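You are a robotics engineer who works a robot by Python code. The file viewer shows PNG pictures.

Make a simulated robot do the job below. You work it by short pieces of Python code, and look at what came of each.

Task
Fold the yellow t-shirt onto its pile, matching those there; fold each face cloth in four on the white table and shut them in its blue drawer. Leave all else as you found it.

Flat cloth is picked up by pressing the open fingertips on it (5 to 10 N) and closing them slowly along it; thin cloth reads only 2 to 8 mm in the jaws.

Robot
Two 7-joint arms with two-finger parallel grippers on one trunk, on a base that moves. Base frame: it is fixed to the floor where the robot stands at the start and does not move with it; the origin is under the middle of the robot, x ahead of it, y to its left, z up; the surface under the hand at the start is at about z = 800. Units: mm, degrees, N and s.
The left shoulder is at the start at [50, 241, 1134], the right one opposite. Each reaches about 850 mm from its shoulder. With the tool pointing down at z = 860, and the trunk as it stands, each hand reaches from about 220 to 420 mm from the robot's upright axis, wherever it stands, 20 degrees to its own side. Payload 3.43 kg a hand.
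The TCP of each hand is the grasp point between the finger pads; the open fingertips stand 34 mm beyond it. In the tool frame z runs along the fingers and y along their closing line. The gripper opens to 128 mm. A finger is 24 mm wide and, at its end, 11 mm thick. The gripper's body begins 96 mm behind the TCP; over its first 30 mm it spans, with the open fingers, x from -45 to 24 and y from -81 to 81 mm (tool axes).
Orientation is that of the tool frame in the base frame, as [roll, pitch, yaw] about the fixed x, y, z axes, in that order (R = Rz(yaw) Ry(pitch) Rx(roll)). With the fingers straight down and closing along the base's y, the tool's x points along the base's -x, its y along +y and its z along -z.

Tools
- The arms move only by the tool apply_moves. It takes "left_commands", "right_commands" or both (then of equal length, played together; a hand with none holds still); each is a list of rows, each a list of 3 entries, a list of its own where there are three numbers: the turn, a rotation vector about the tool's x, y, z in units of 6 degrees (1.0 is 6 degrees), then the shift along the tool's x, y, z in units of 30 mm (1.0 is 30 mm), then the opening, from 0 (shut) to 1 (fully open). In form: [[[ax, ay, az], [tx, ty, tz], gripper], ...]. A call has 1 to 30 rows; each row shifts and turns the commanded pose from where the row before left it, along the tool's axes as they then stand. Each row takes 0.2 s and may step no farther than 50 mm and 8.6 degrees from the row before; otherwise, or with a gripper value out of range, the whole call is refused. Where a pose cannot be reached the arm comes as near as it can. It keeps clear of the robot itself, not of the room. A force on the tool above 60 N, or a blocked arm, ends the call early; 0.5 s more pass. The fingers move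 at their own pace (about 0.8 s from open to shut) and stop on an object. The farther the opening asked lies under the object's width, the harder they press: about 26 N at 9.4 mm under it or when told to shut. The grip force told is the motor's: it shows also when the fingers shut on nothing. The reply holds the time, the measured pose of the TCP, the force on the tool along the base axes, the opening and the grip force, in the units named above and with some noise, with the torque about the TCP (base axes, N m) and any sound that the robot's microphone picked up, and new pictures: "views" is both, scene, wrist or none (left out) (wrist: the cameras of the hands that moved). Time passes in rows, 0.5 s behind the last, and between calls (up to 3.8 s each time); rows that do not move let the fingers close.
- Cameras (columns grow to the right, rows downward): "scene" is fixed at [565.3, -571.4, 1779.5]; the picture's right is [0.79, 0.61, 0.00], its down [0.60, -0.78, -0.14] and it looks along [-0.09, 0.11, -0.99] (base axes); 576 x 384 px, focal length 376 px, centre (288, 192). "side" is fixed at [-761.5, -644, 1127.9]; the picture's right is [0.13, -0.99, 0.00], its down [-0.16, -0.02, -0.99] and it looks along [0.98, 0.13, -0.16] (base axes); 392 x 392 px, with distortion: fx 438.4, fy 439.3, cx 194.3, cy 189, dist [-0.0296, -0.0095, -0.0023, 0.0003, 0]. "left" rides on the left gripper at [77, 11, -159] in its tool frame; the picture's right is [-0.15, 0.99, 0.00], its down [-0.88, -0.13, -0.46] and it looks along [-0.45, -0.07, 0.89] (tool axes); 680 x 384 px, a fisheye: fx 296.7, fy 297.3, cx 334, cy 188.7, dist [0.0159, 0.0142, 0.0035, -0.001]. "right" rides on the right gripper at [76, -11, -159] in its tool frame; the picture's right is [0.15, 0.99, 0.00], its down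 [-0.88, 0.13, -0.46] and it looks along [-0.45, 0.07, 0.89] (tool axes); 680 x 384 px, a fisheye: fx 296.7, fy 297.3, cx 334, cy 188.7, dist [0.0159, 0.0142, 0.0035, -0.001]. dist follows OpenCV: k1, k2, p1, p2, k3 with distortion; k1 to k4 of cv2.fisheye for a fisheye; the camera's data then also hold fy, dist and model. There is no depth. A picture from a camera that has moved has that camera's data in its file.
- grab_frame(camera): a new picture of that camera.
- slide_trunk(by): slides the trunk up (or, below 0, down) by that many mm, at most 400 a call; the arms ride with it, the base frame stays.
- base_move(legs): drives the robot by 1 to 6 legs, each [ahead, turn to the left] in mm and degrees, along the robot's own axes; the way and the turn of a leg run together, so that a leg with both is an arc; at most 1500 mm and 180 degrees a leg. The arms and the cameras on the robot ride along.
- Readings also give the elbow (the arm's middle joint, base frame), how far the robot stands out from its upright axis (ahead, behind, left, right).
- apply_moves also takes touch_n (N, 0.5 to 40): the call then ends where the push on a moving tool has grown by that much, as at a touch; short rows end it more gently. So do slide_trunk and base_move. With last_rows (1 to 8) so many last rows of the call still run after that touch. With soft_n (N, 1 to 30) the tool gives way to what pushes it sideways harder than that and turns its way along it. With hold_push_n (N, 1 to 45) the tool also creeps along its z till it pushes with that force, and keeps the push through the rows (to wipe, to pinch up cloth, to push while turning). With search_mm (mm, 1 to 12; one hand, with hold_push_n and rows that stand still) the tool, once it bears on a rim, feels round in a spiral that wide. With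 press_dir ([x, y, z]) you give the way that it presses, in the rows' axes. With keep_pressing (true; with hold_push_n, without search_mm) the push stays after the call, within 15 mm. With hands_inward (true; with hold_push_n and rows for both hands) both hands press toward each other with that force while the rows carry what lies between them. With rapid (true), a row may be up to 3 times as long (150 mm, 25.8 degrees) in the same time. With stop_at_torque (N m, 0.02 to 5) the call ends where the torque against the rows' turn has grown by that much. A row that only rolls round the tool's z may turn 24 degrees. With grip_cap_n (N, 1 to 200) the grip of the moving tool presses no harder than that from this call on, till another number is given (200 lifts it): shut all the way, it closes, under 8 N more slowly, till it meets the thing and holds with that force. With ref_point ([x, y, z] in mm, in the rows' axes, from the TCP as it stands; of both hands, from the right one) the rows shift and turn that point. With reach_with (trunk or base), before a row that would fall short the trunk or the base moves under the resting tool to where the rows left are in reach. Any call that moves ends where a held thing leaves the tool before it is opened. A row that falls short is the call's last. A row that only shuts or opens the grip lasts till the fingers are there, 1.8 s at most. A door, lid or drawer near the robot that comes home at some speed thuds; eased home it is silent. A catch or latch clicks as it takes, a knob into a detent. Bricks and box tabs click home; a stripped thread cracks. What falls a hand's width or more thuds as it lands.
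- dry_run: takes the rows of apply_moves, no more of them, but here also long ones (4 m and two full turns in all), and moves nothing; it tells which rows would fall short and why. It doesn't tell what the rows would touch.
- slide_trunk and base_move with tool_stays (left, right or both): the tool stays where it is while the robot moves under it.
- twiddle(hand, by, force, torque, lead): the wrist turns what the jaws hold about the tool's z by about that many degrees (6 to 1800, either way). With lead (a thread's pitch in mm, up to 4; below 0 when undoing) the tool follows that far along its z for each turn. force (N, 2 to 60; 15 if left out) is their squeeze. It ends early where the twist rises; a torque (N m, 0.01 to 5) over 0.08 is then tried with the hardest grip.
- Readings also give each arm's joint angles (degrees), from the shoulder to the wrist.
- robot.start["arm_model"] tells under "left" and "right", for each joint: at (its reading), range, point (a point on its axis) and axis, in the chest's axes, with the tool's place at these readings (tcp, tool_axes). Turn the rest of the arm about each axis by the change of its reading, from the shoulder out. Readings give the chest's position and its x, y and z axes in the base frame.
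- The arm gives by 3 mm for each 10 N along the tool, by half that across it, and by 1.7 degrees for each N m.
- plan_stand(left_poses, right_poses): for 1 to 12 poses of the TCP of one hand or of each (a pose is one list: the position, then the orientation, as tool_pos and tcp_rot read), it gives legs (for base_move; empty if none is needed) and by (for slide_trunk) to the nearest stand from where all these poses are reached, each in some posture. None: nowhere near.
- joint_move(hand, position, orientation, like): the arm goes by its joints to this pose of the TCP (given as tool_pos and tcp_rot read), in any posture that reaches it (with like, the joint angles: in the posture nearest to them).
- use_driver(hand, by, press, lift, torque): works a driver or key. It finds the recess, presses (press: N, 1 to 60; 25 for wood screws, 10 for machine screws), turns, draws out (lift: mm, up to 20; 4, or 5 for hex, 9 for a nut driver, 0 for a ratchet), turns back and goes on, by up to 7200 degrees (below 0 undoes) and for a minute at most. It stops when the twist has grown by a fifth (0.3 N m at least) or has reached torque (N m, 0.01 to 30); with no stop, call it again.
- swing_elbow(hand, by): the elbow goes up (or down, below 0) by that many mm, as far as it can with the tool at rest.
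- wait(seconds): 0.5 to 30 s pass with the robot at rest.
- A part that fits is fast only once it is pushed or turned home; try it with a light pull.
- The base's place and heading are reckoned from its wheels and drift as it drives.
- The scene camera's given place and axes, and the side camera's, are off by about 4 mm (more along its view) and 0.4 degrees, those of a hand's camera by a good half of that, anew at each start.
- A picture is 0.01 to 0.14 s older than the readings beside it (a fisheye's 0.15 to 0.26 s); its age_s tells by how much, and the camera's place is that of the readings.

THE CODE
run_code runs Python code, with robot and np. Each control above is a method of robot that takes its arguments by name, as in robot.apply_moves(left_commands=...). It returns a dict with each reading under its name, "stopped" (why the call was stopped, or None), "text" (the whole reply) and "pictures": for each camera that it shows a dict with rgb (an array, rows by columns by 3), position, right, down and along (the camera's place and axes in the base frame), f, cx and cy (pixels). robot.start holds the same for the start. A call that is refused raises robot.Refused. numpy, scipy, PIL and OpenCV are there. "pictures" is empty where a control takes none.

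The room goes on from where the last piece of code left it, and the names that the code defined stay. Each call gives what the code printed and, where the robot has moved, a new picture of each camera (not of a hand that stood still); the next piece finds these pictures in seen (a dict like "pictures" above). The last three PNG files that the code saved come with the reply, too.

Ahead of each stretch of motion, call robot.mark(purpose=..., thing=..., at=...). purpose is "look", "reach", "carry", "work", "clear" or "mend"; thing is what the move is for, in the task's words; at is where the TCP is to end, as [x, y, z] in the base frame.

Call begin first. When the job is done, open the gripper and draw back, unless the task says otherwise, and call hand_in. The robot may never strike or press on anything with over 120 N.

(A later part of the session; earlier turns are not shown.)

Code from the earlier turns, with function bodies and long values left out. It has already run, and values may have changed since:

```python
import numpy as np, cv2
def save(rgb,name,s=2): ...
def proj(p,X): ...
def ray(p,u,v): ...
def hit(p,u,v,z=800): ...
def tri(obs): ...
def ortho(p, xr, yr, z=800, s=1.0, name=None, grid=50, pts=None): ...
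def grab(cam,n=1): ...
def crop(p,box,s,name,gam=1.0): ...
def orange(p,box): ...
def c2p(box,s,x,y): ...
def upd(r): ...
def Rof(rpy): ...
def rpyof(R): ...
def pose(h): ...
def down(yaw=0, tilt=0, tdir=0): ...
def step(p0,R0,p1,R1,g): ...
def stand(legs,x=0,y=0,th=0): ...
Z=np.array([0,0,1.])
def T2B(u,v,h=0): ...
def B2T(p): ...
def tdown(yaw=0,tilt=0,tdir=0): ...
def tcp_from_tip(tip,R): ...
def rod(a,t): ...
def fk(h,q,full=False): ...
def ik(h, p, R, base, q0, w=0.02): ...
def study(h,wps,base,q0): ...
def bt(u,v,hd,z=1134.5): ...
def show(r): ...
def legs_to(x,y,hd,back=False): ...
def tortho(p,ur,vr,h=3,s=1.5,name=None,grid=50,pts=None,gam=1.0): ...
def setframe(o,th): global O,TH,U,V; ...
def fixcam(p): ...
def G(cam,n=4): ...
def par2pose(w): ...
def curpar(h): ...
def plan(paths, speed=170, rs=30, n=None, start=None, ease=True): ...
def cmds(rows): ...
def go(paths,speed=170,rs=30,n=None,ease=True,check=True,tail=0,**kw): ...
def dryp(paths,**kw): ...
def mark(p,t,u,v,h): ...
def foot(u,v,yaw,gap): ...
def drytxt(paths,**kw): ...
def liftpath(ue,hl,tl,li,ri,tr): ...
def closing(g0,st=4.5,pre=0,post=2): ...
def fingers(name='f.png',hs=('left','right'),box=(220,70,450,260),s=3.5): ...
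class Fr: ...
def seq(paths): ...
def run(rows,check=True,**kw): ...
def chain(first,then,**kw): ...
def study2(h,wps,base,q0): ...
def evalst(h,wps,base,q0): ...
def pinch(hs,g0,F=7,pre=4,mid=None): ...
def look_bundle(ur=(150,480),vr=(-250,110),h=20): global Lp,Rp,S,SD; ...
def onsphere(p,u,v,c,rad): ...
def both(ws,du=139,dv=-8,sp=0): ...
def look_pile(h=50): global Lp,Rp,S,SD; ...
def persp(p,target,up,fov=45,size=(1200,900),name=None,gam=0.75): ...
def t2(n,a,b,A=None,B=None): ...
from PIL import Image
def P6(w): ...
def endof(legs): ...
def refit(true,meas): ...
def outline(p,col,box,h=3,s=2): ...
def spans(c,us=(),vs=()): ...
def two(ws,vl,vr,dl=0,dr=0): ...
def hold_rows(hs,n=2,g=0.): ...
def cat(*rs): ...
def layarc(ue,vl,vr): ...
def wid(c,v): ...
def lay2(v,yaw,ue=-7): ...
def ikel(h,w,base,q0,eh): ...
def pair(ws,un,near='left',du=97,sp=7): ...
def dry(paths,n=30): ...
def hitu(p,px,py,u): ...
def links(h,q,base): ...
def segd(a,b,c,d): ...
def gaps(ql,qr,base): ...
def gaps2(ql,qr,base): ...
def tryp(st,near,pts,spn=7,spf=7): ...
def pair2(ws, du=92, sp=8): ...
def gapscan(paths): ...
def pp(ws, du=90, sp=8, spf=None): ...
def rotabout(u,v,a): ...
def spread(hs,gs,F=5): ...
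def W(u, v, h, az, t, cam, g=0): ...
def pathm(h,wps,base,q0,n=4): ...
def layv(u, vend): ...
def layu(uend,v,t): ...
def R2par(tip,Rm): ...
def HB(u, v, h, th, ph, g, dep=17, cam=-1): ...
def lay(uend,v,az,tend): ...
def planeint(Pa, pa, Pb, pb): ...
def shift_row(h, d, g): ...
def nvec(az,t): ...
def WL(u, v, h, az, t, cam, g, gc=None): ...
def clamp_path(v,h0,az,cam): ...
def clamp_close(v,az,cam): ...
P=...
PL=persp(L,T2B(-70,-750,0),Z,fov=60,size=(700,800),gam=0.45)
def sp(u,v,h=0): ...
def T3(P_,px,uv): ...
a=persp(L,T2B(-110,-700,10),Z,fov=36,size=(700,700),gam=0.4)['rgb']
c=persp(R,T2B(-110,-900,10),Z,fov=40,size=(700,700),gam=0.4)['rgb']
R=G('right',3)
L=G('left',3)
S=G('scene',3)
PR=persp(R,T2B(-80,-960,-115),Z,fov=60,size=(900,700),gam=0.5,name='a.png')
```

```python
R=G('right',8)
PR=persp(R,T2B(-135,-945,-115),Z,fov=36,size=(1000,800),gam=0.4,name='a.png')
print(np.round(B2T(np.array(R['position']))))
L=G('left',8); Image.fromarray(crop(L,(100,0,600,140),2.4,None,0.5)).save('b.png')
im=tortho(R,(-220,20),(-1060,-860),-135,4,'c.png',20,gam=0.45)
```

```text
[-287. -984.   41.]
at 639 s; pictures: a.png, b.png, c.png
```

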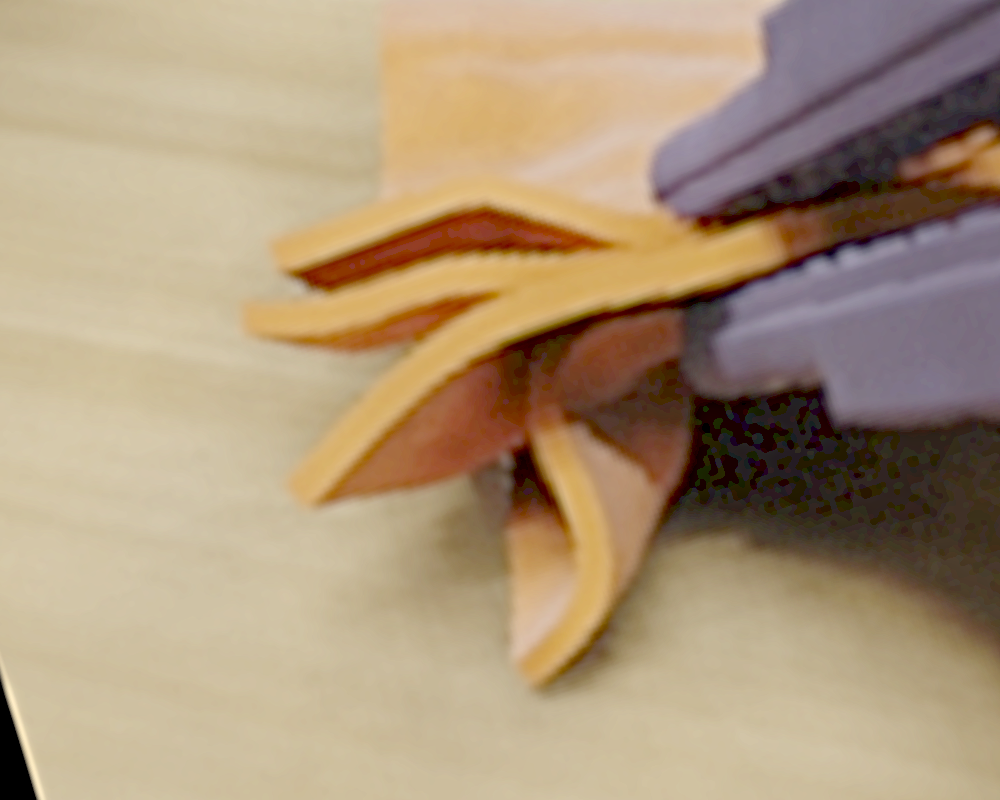

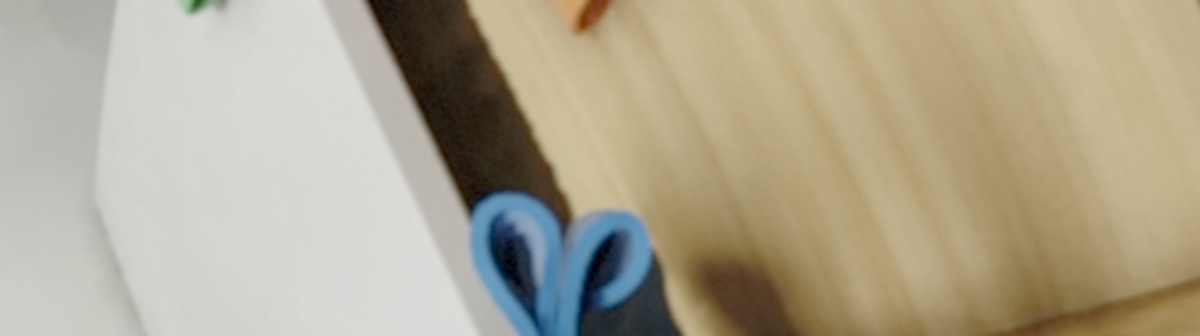

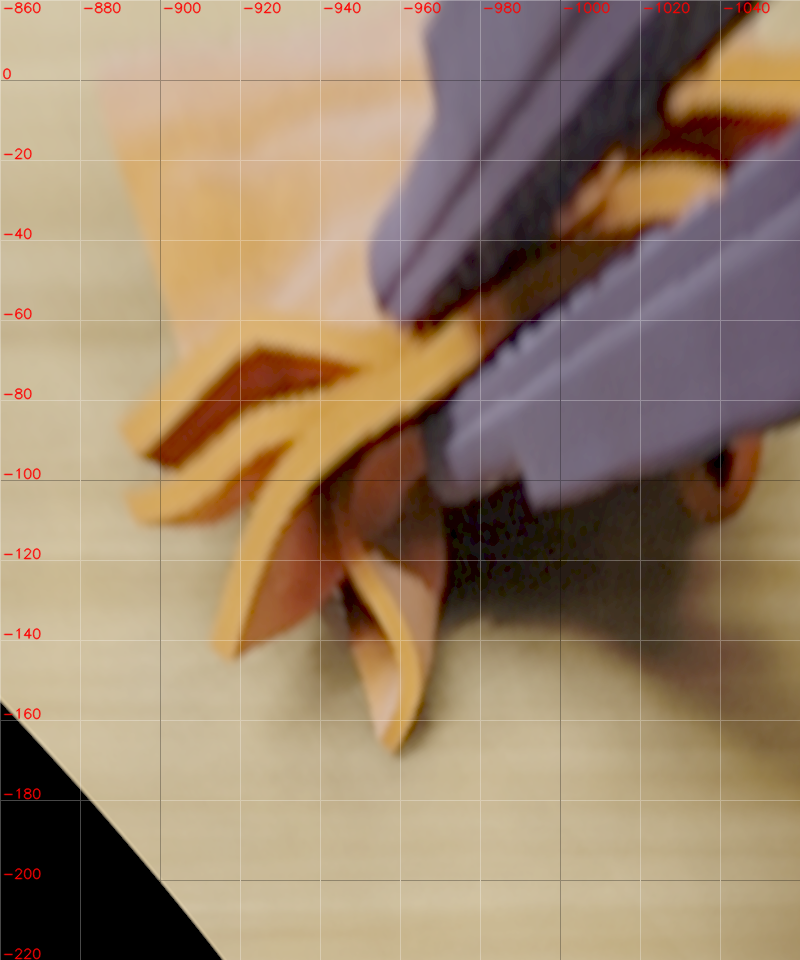

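```python
r=go({'right':[W(-123,-994,-97,30,38,-1,0),W(-120,-1012,-110,30,31,-1,0)]},speed=40,rs=15)
R=G('right',4);S=G('scene',3)
PR=persp(R,T2B(-125,-975,-120),Z,fov=50,size=(1000,700),gam=0.4,name='a.png')
tortho(S,(-250,50),(-1130,-850),-125,3,'b.png',50,gam=0.6);
```

```text
rows 7
left tip(u,v,h) [ -98.  -740.3   47.7] rot [-136.1, -0.2, -118.8] F [-3.1, 1.7, -2.5] w 9.9 g 26.0 q [  86.   53.  -88.  124. -128.   62.  -34.]
right tip(u,v,h) [ -119.7 -1011.4  -109.7] rot [148.9, 0.0, 116.0] F [-3.6, 3.0, 1.4] w 9.6 g 26.4 q [  88.   48. -114.  110. -125.   43.  -42.]
t 640.8 stopped None base [-409.8, -818.4, -5.4] chest [-408.4, -820.1, 1057.3]
  | right joints allow a turn about the tool's z of: [280.0, -150.0] | stops so far: 2
at 641 s; pictures: scene, right, side, a.png, b.png
```

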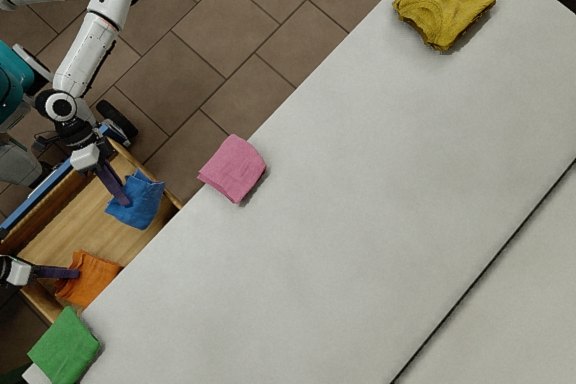

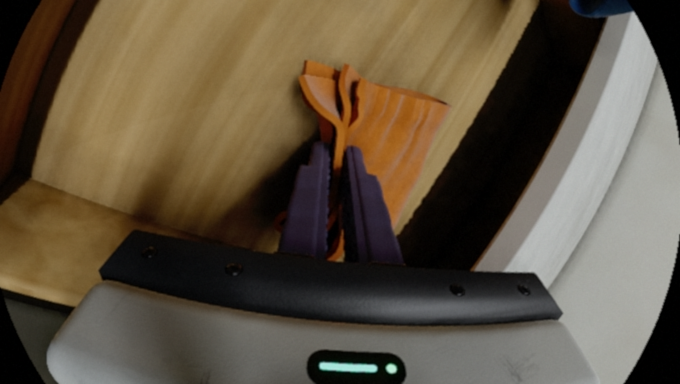

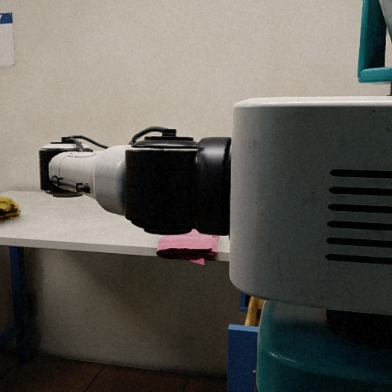

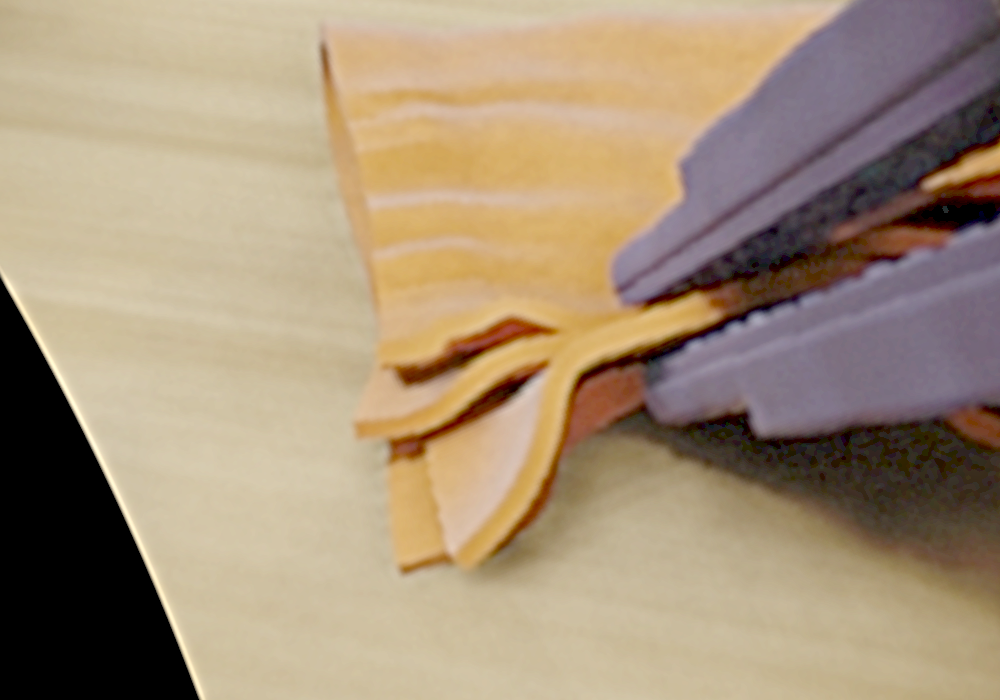

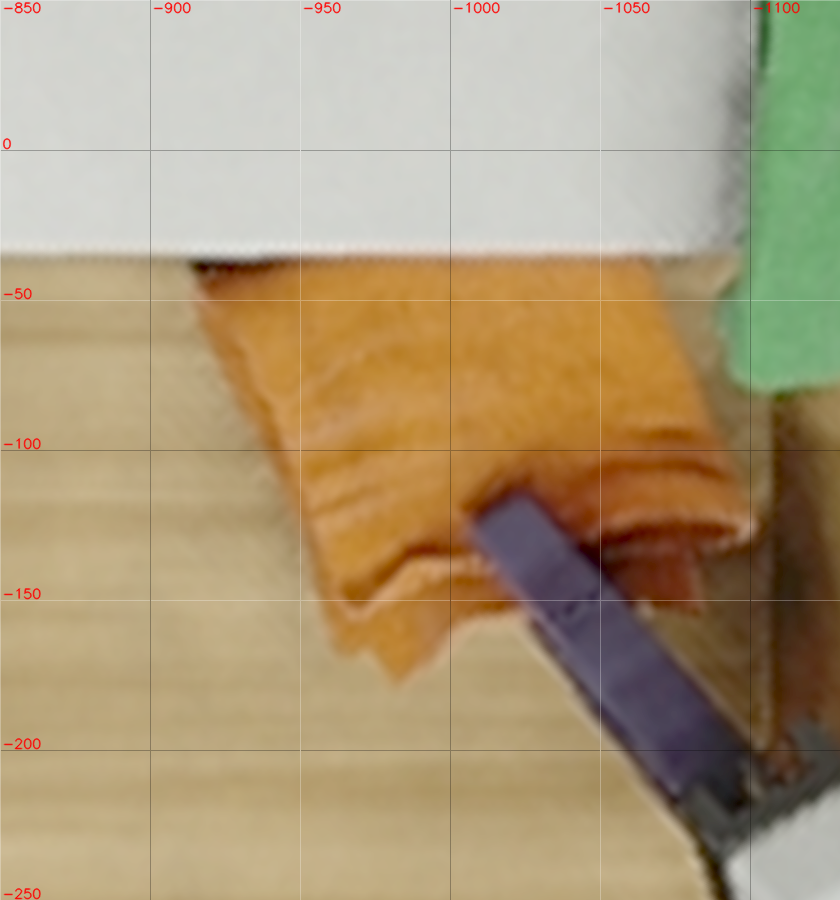

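```python
print(curpar('right'),curpar('left'))
```

```text
[ -119.70820109 -1011.43808386  -109.71308088   -59.94616678
    26.91876791    15.57529885] [ -97.99118817 -740.25568083   47.70141146   65.33443558   39.80212438
  -18.52114313]
at 641 s; pictures: none, as the robot has not moved
```

```python
S=G('scene');SD=G('side');L=G('left');R=G('right')
tortho(S,(-420,200),(-1250,-350),h=-125,s=1.4,name='a.png',gam=0.7)
Image.fromarray(np.vstack([cv2.resize(R['rgb'],None,fx=1.6,fy=1.6,interpolation=cv2.INTER_CUBIC),cv2.resize(L['rgb'],None,fx=1.6,fy=1.6,interpolation=cv2.INTER_CUBIC)])).save('b.png')
tortho(R,(-330,120),(-1180,-640),h=-128,s=2,name='c.png',gam=0.6)
```

```text
at 641 s; pictures: a.png, b.png, c.png
```

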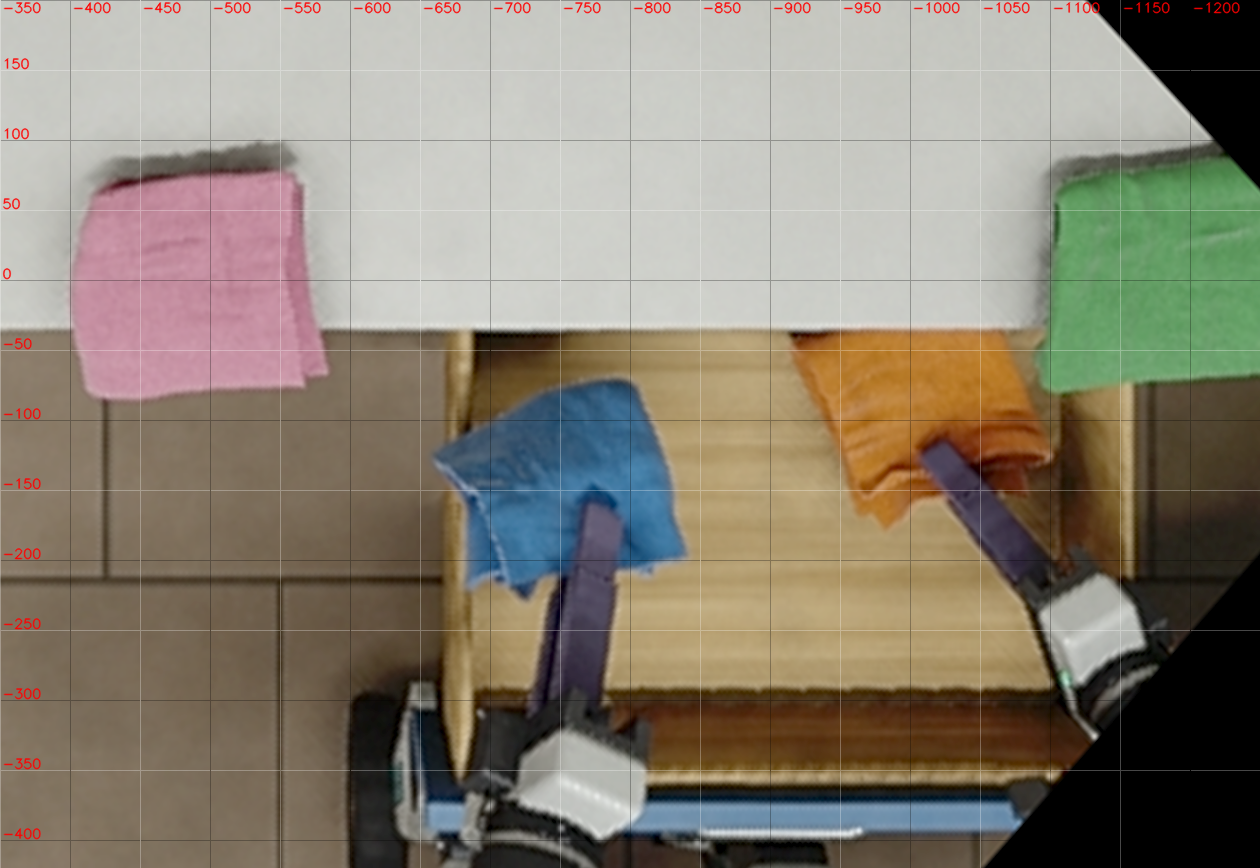

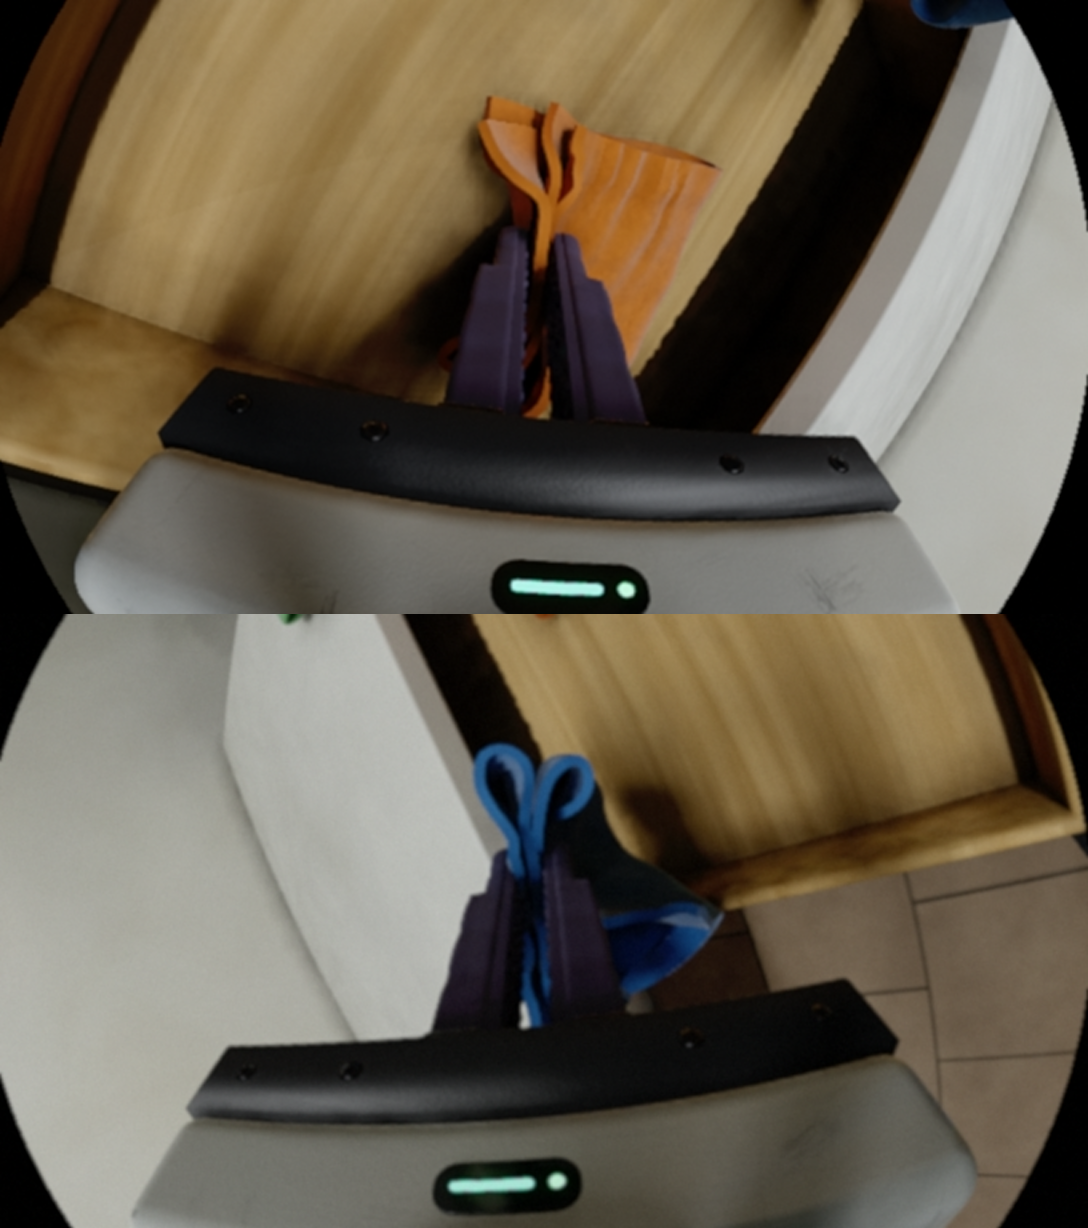

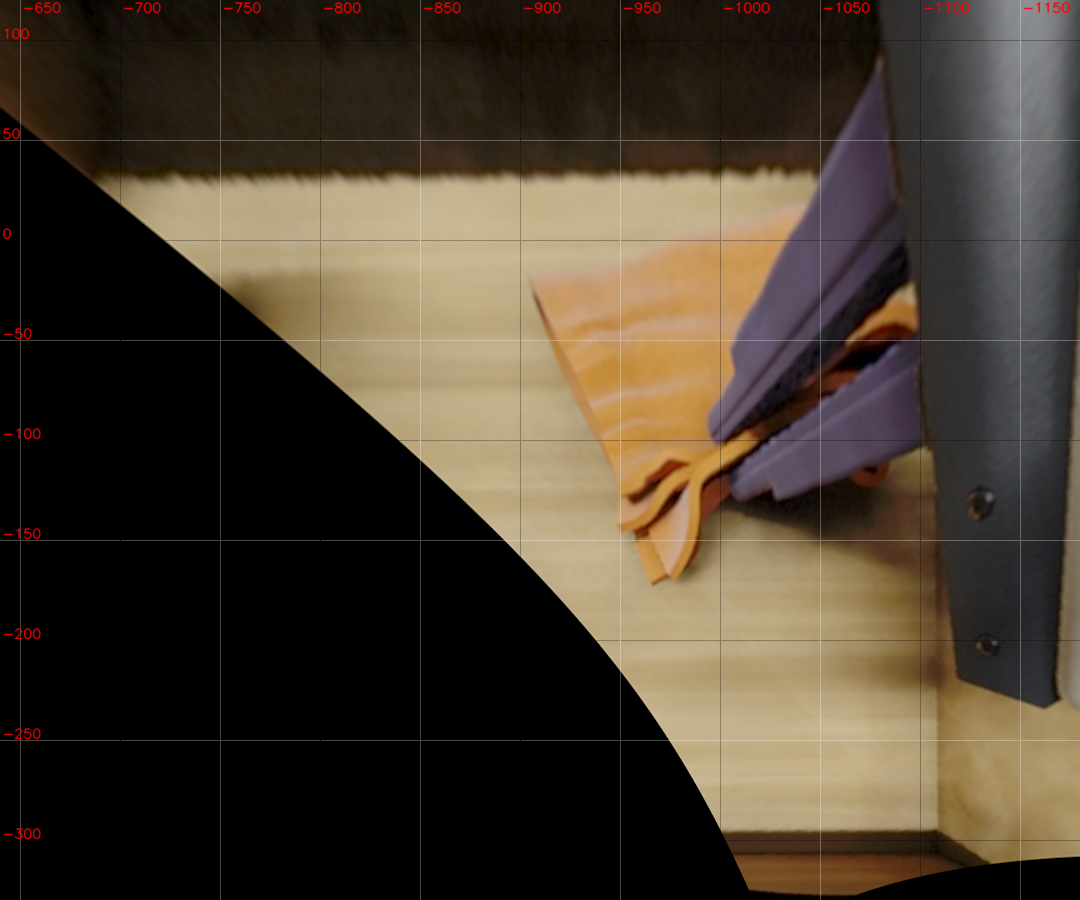

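```python
mark('carry','orange face cloth',-122,-1010,-120)
r=go({'right':[W(-123,-1010,-120,26,32,-1,0)]},speed=40,rs=15,n=3)
mark('clear','orange face cloth',-190,-1030,-85)
r=run(seq({'right':[W(-125,-1011,-119,26,32,-1,20),W(-128,-1012,-118,26,32,-1,28),W(-134,-1014,-117,25,32,-1,28),W(-144,-1017,-117,25,31,-1,28),W(-156,-1021,-117,24,30,-1,28),W(-168,-1025,-116,24,28,-1,28),W(-180,-1028,-110,24,27,-1,30),W(-187,-1030,-97,24,27,-1,36),W(-190,-1031,-85,24,28,-1,42)]}))
S=G('scene');R=G('right')
tortho(S,(-420,200),(-1250,-350),h=-125,s=1.4,name='a.png',gam=0.7)
Image.fromarray(cv2.resize(R['rgb'],None,fx=2,fy=2,interpolation=cv2.INTER_CUBIC)).save('b.png')
tortho(R,(-330,120),(-1180,-640),h=-128,s=2,name='c.png',gam=0.6)
```

```text
rows 3
left tip(u,v,h) [ -98.2 -740.3   47.8] rot [-136.1, -0.2, -118.8] F [-3.0, 1.7, -2.5] w 9.9 g 26.3 q [  86.   53.  -88.  124. -128.   62.  -34.]
right tip(u,v,h) [ -123.2 -1009.9  -118. ] rot [148.0, 0.1, 111.8] F [-1.9, 0.0, 5.7] w 9.6 g 26.7 q [  85.   48. -113.  112. -132.   46.  -33.]
t 641.9 stopped None base [-409.8, -818.4, -5.4] chest [-408.6, -820.1, 1057.3]
  | right joints allow a turn about the tool's z of: [270.0, -170.0] | stops so far: 2
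rows 9
left tip(u,v,h) [ -97.9 -740.2   47.9] rot [-136.1, -0.2, -118.8] F [-3.1, 1.5, -1.7] w 9.9 g 25.9 q [  86.   53.  -88.  124. -128.   62.  -34.]
right tip(u,v,h) [ -189.7 -1031.3   -86.4] rot [152.4, -0.3, 110.0] F [-2.6, 0.7, -0.8] w 41.7 g 0.1 q [  92.   56. -114.  126. -128.   54.  -31.]
t 644.3 stopped None base [-409.8, -818.4, -5.4] chest [-408.4, -820.1, 1055.9]
  | right joints allow a turn about the tool's z of: [220.0, -160.0] | stops so far: 2
at 644 s; pictures: scene, right, side, a.png, b.png, c.png
```

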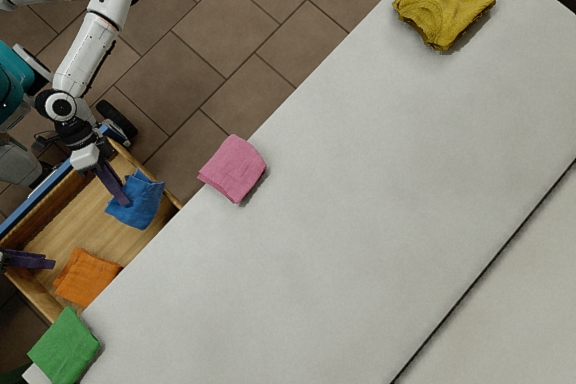

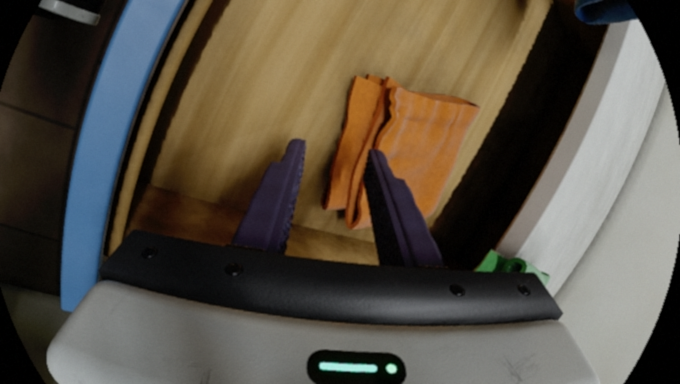

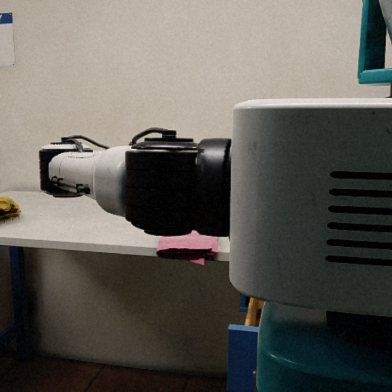

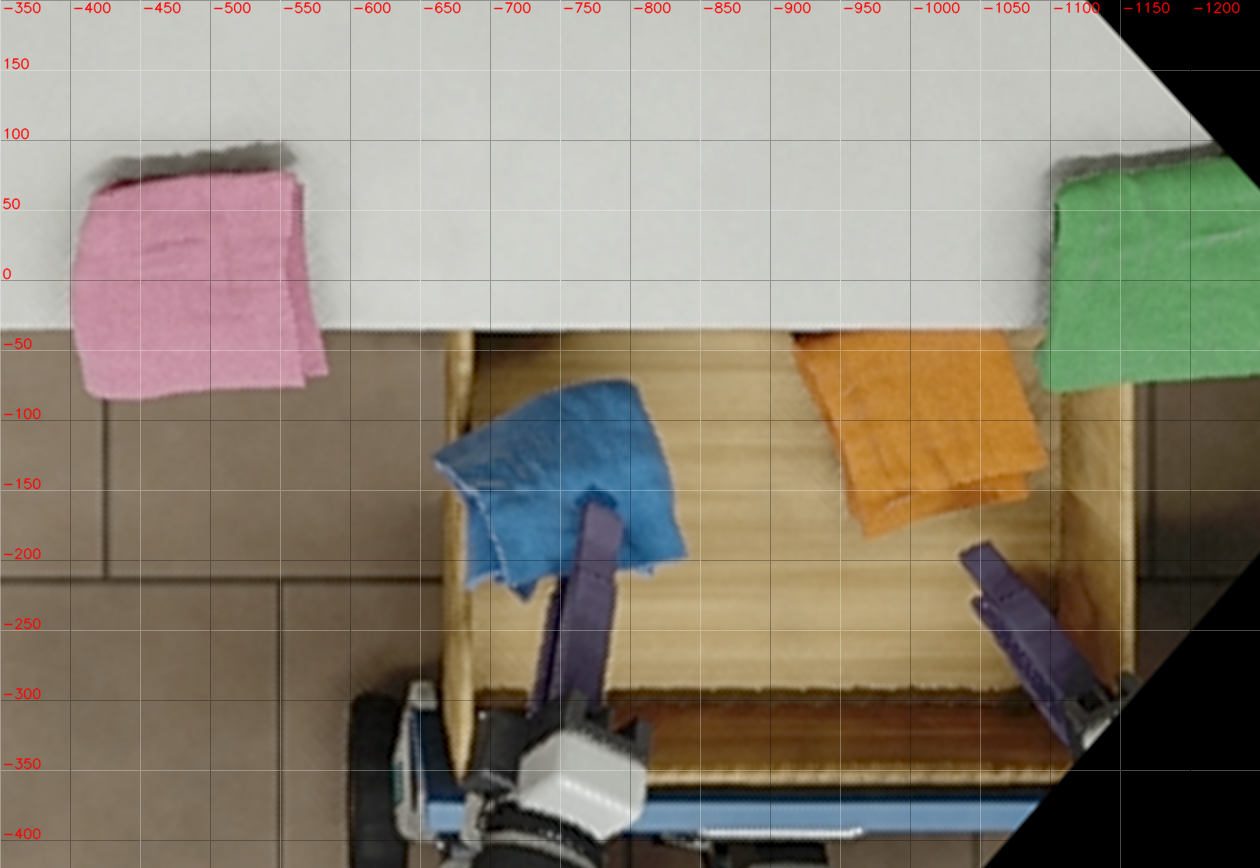

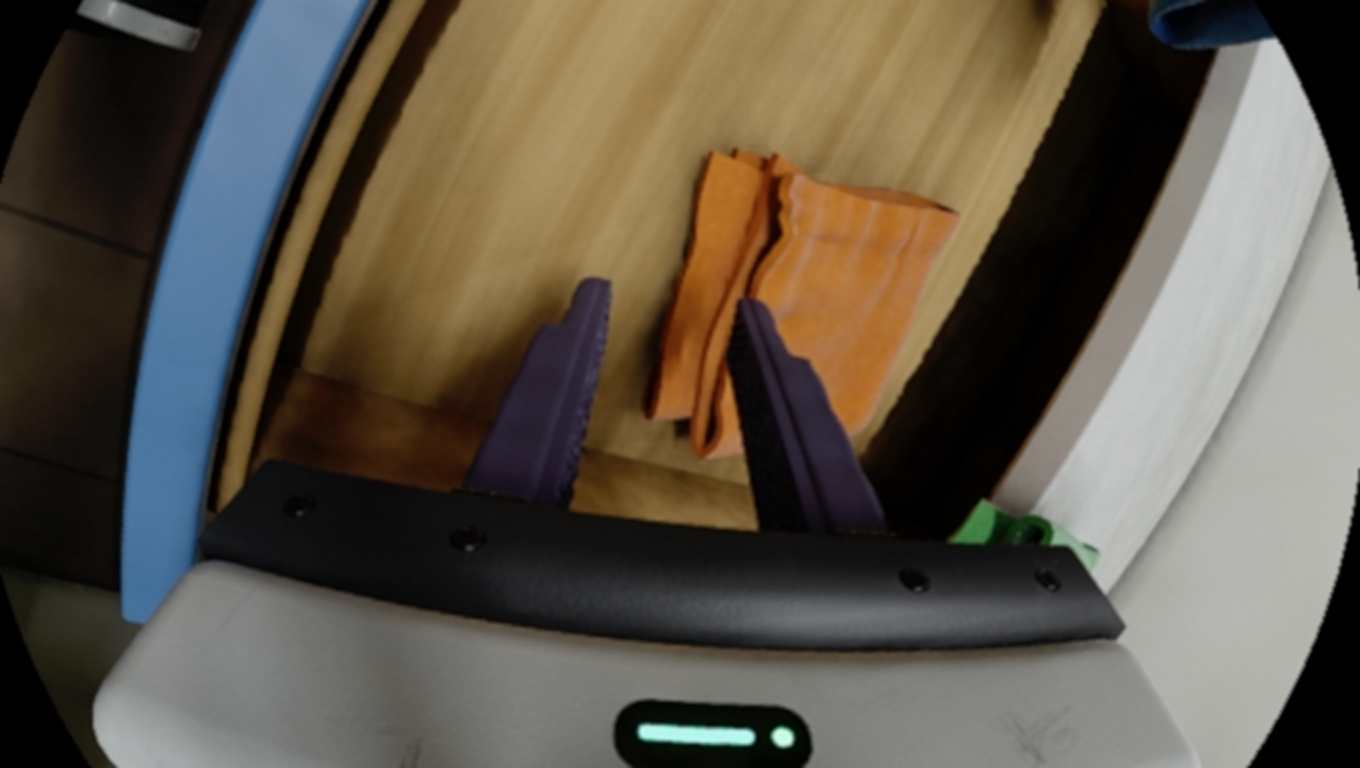

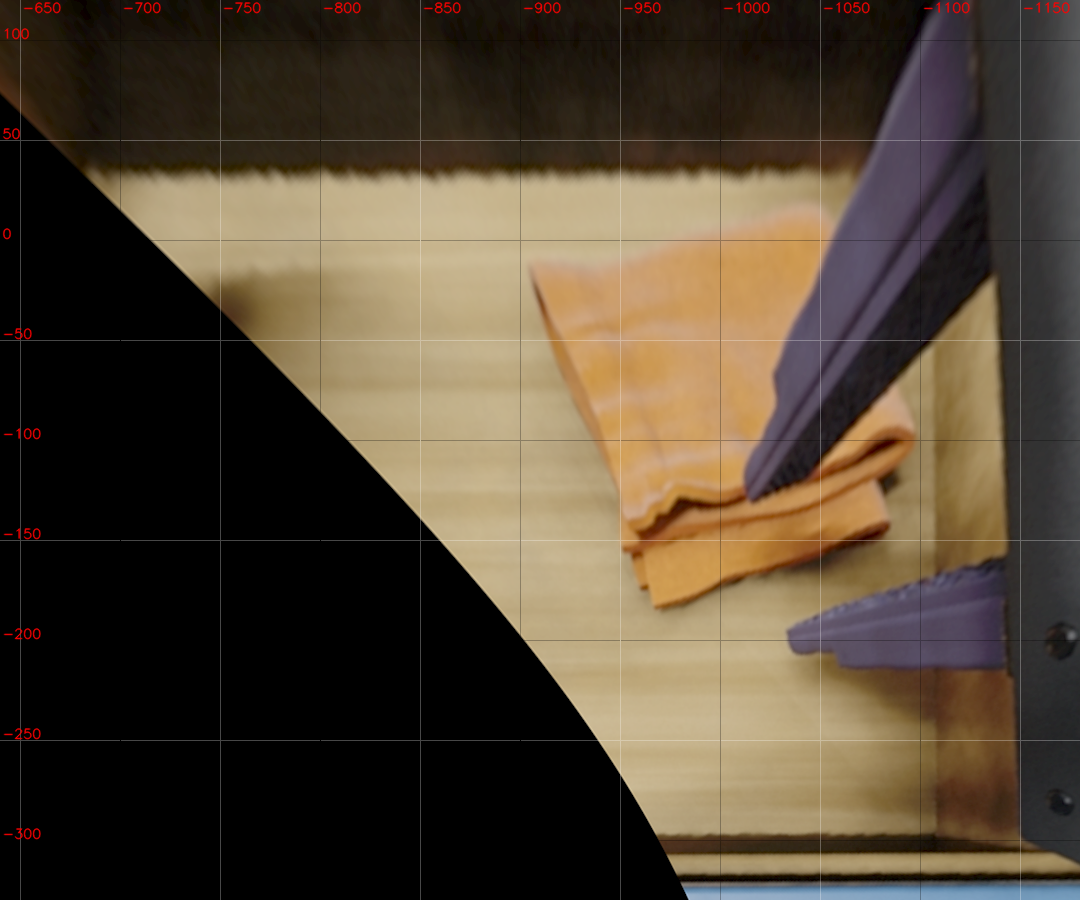

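```python
L=G('left')
print(B2T(np.array(S['position'])),B2T(np.array(L['position'])),B2T(np.array(R['position'])))
tortho(S,(-220,160),(-1230,-380),h=0,s=1.5,name='a.png',gam=0.7)
Image.fromarray(cv2.resize(S['rgb'][150:250,85:185],None,fx=9,fy=9,interpolation=cv2.INTER_CUBIC)).save('b.png')
Image.fromarray(cv2.resize((255*(L['rgb'][40:300,250:510]/255.)**0.6).astype(np.uint8),None,fx=4,fy=4,interpolation=cv2.INTER_CUBIC)).save('c.png')
```

```text
[ 273.1991616  -549.96602455  979.5       ] [-258.77154401 -749.31189988  180.1       ] [ -311.72804644 -1003.59178279    80.5       ]
at 644 s; pictures: a.png, b.png, c.png
```

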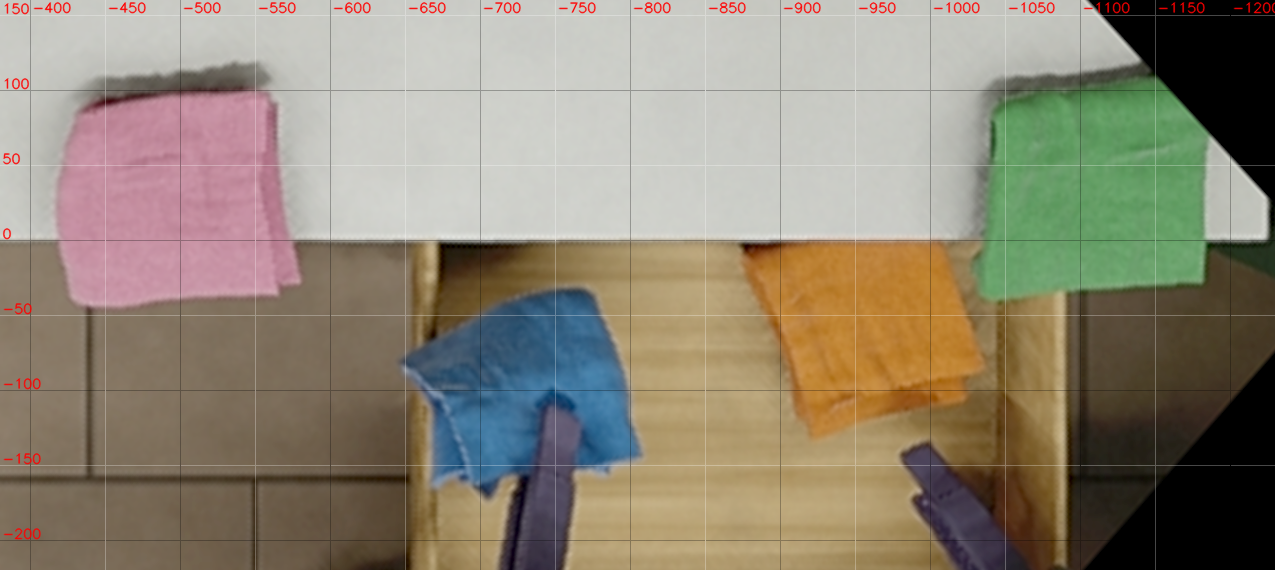

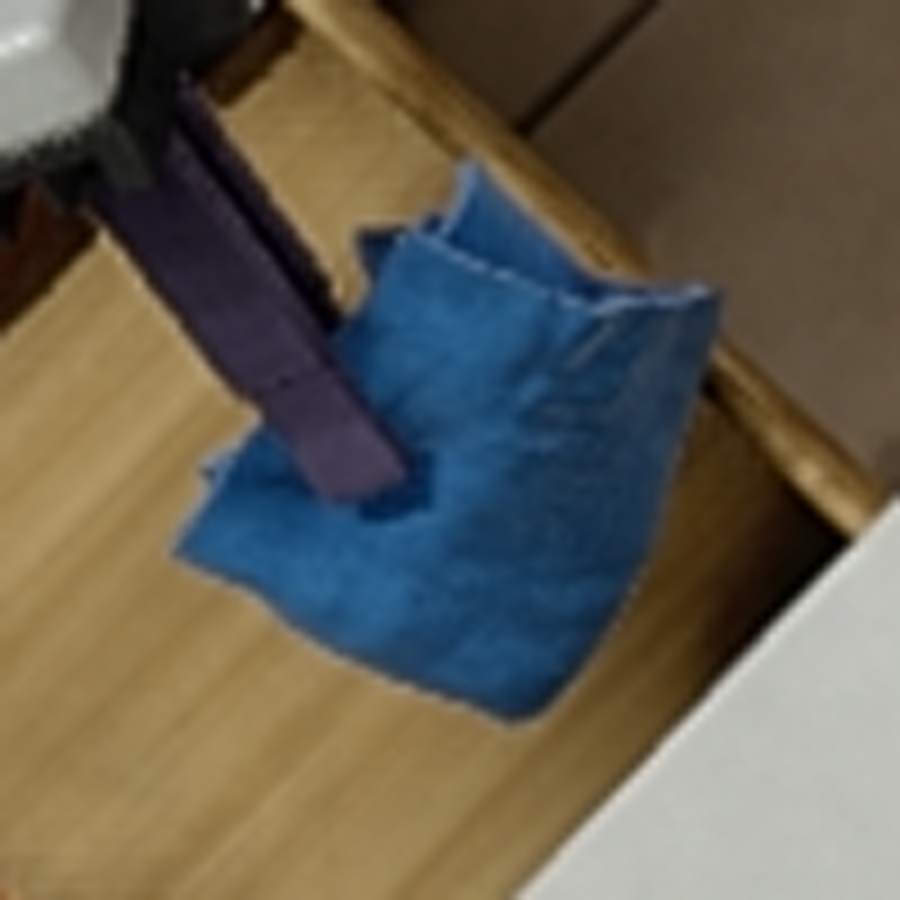

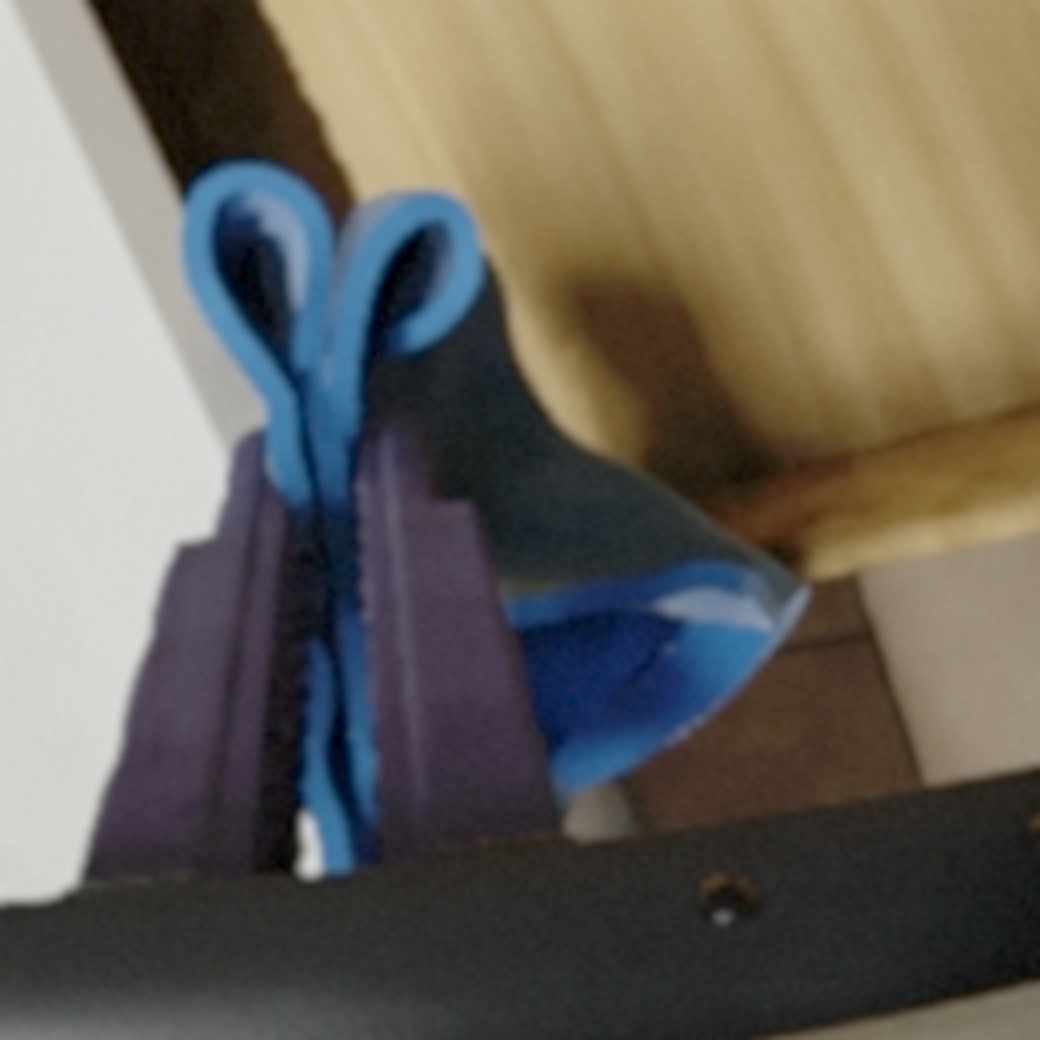

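```python
mark('carry','blue face cloth',-112,-792,-80)
Lw=[W(-92,-780,42,-25,46,1),W(-82,-790,13,-25,50,1),W(-56,-791,-10,-25,53,1),W(-51,-791,-26,-25,53,1),W(-76,-791,-49,-25,52,1),W(-112,-792,-80,-25,47,1)]
Rw=[W(-184,-1036,-62,24,32,-1,54),W(-168,-1046,-36,24,38,-1,70),W(-146,-1058,-16,25,44,-1,86),W(-126,-1066,-6,25,48,-1,96),WL(-112,-1086,-38,25,52,-1,106),WL(-82,-1092,-40,25,55,-1,110)]
r=go({'left':Lw,'right':Rw},speed=75,rs=20)
S=G('scene');R=G('right');L=G('left')
tortho(S,(-420,200),(-1250,-350),h=-125,s=1.4,name='a.png',gam=0.7)
Image.fromarray(np.vstack([crop(R,(0,0,680,384),1.7,None,0.7),crop(L,(0,0,680,384),1.7,None,0.7)])).save('b.png')
crop(S,(70,160,190,280),8,'c.png',0.8);
```

```text
rows 17
left tip(u,v,h) [-112.8 -792.   -80.2] rot [-133.2, -0.1, -119.1] F [-4.2, 2.0, 0.1] w 9.9 g 25.8 q [  68.   42.  -96.  118. -159.   58.  -18.]
right tip(u,v,h) [  -53.8 -1078.7     5.3] rot [124.8, 0.2, 111.1] F [-3.1, 1.7, 2.0] w 110.7 g 0.0 q [  90.   66. -109.  114. -143.   27.  -35.]
t 648.4 stopped None base [-409.8, -818.4, -5.4] chest [-408.4, -820.1, 1056.5]
  | left joints allow a turn about the tool's z of: [190.0, -230.0] | right joints allow a turn about the tool's z of: [310.0, -170.0] | stops so far: 2
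at 648 s; pictures: scene, right, left, side, a.png, b.png, c.png
```

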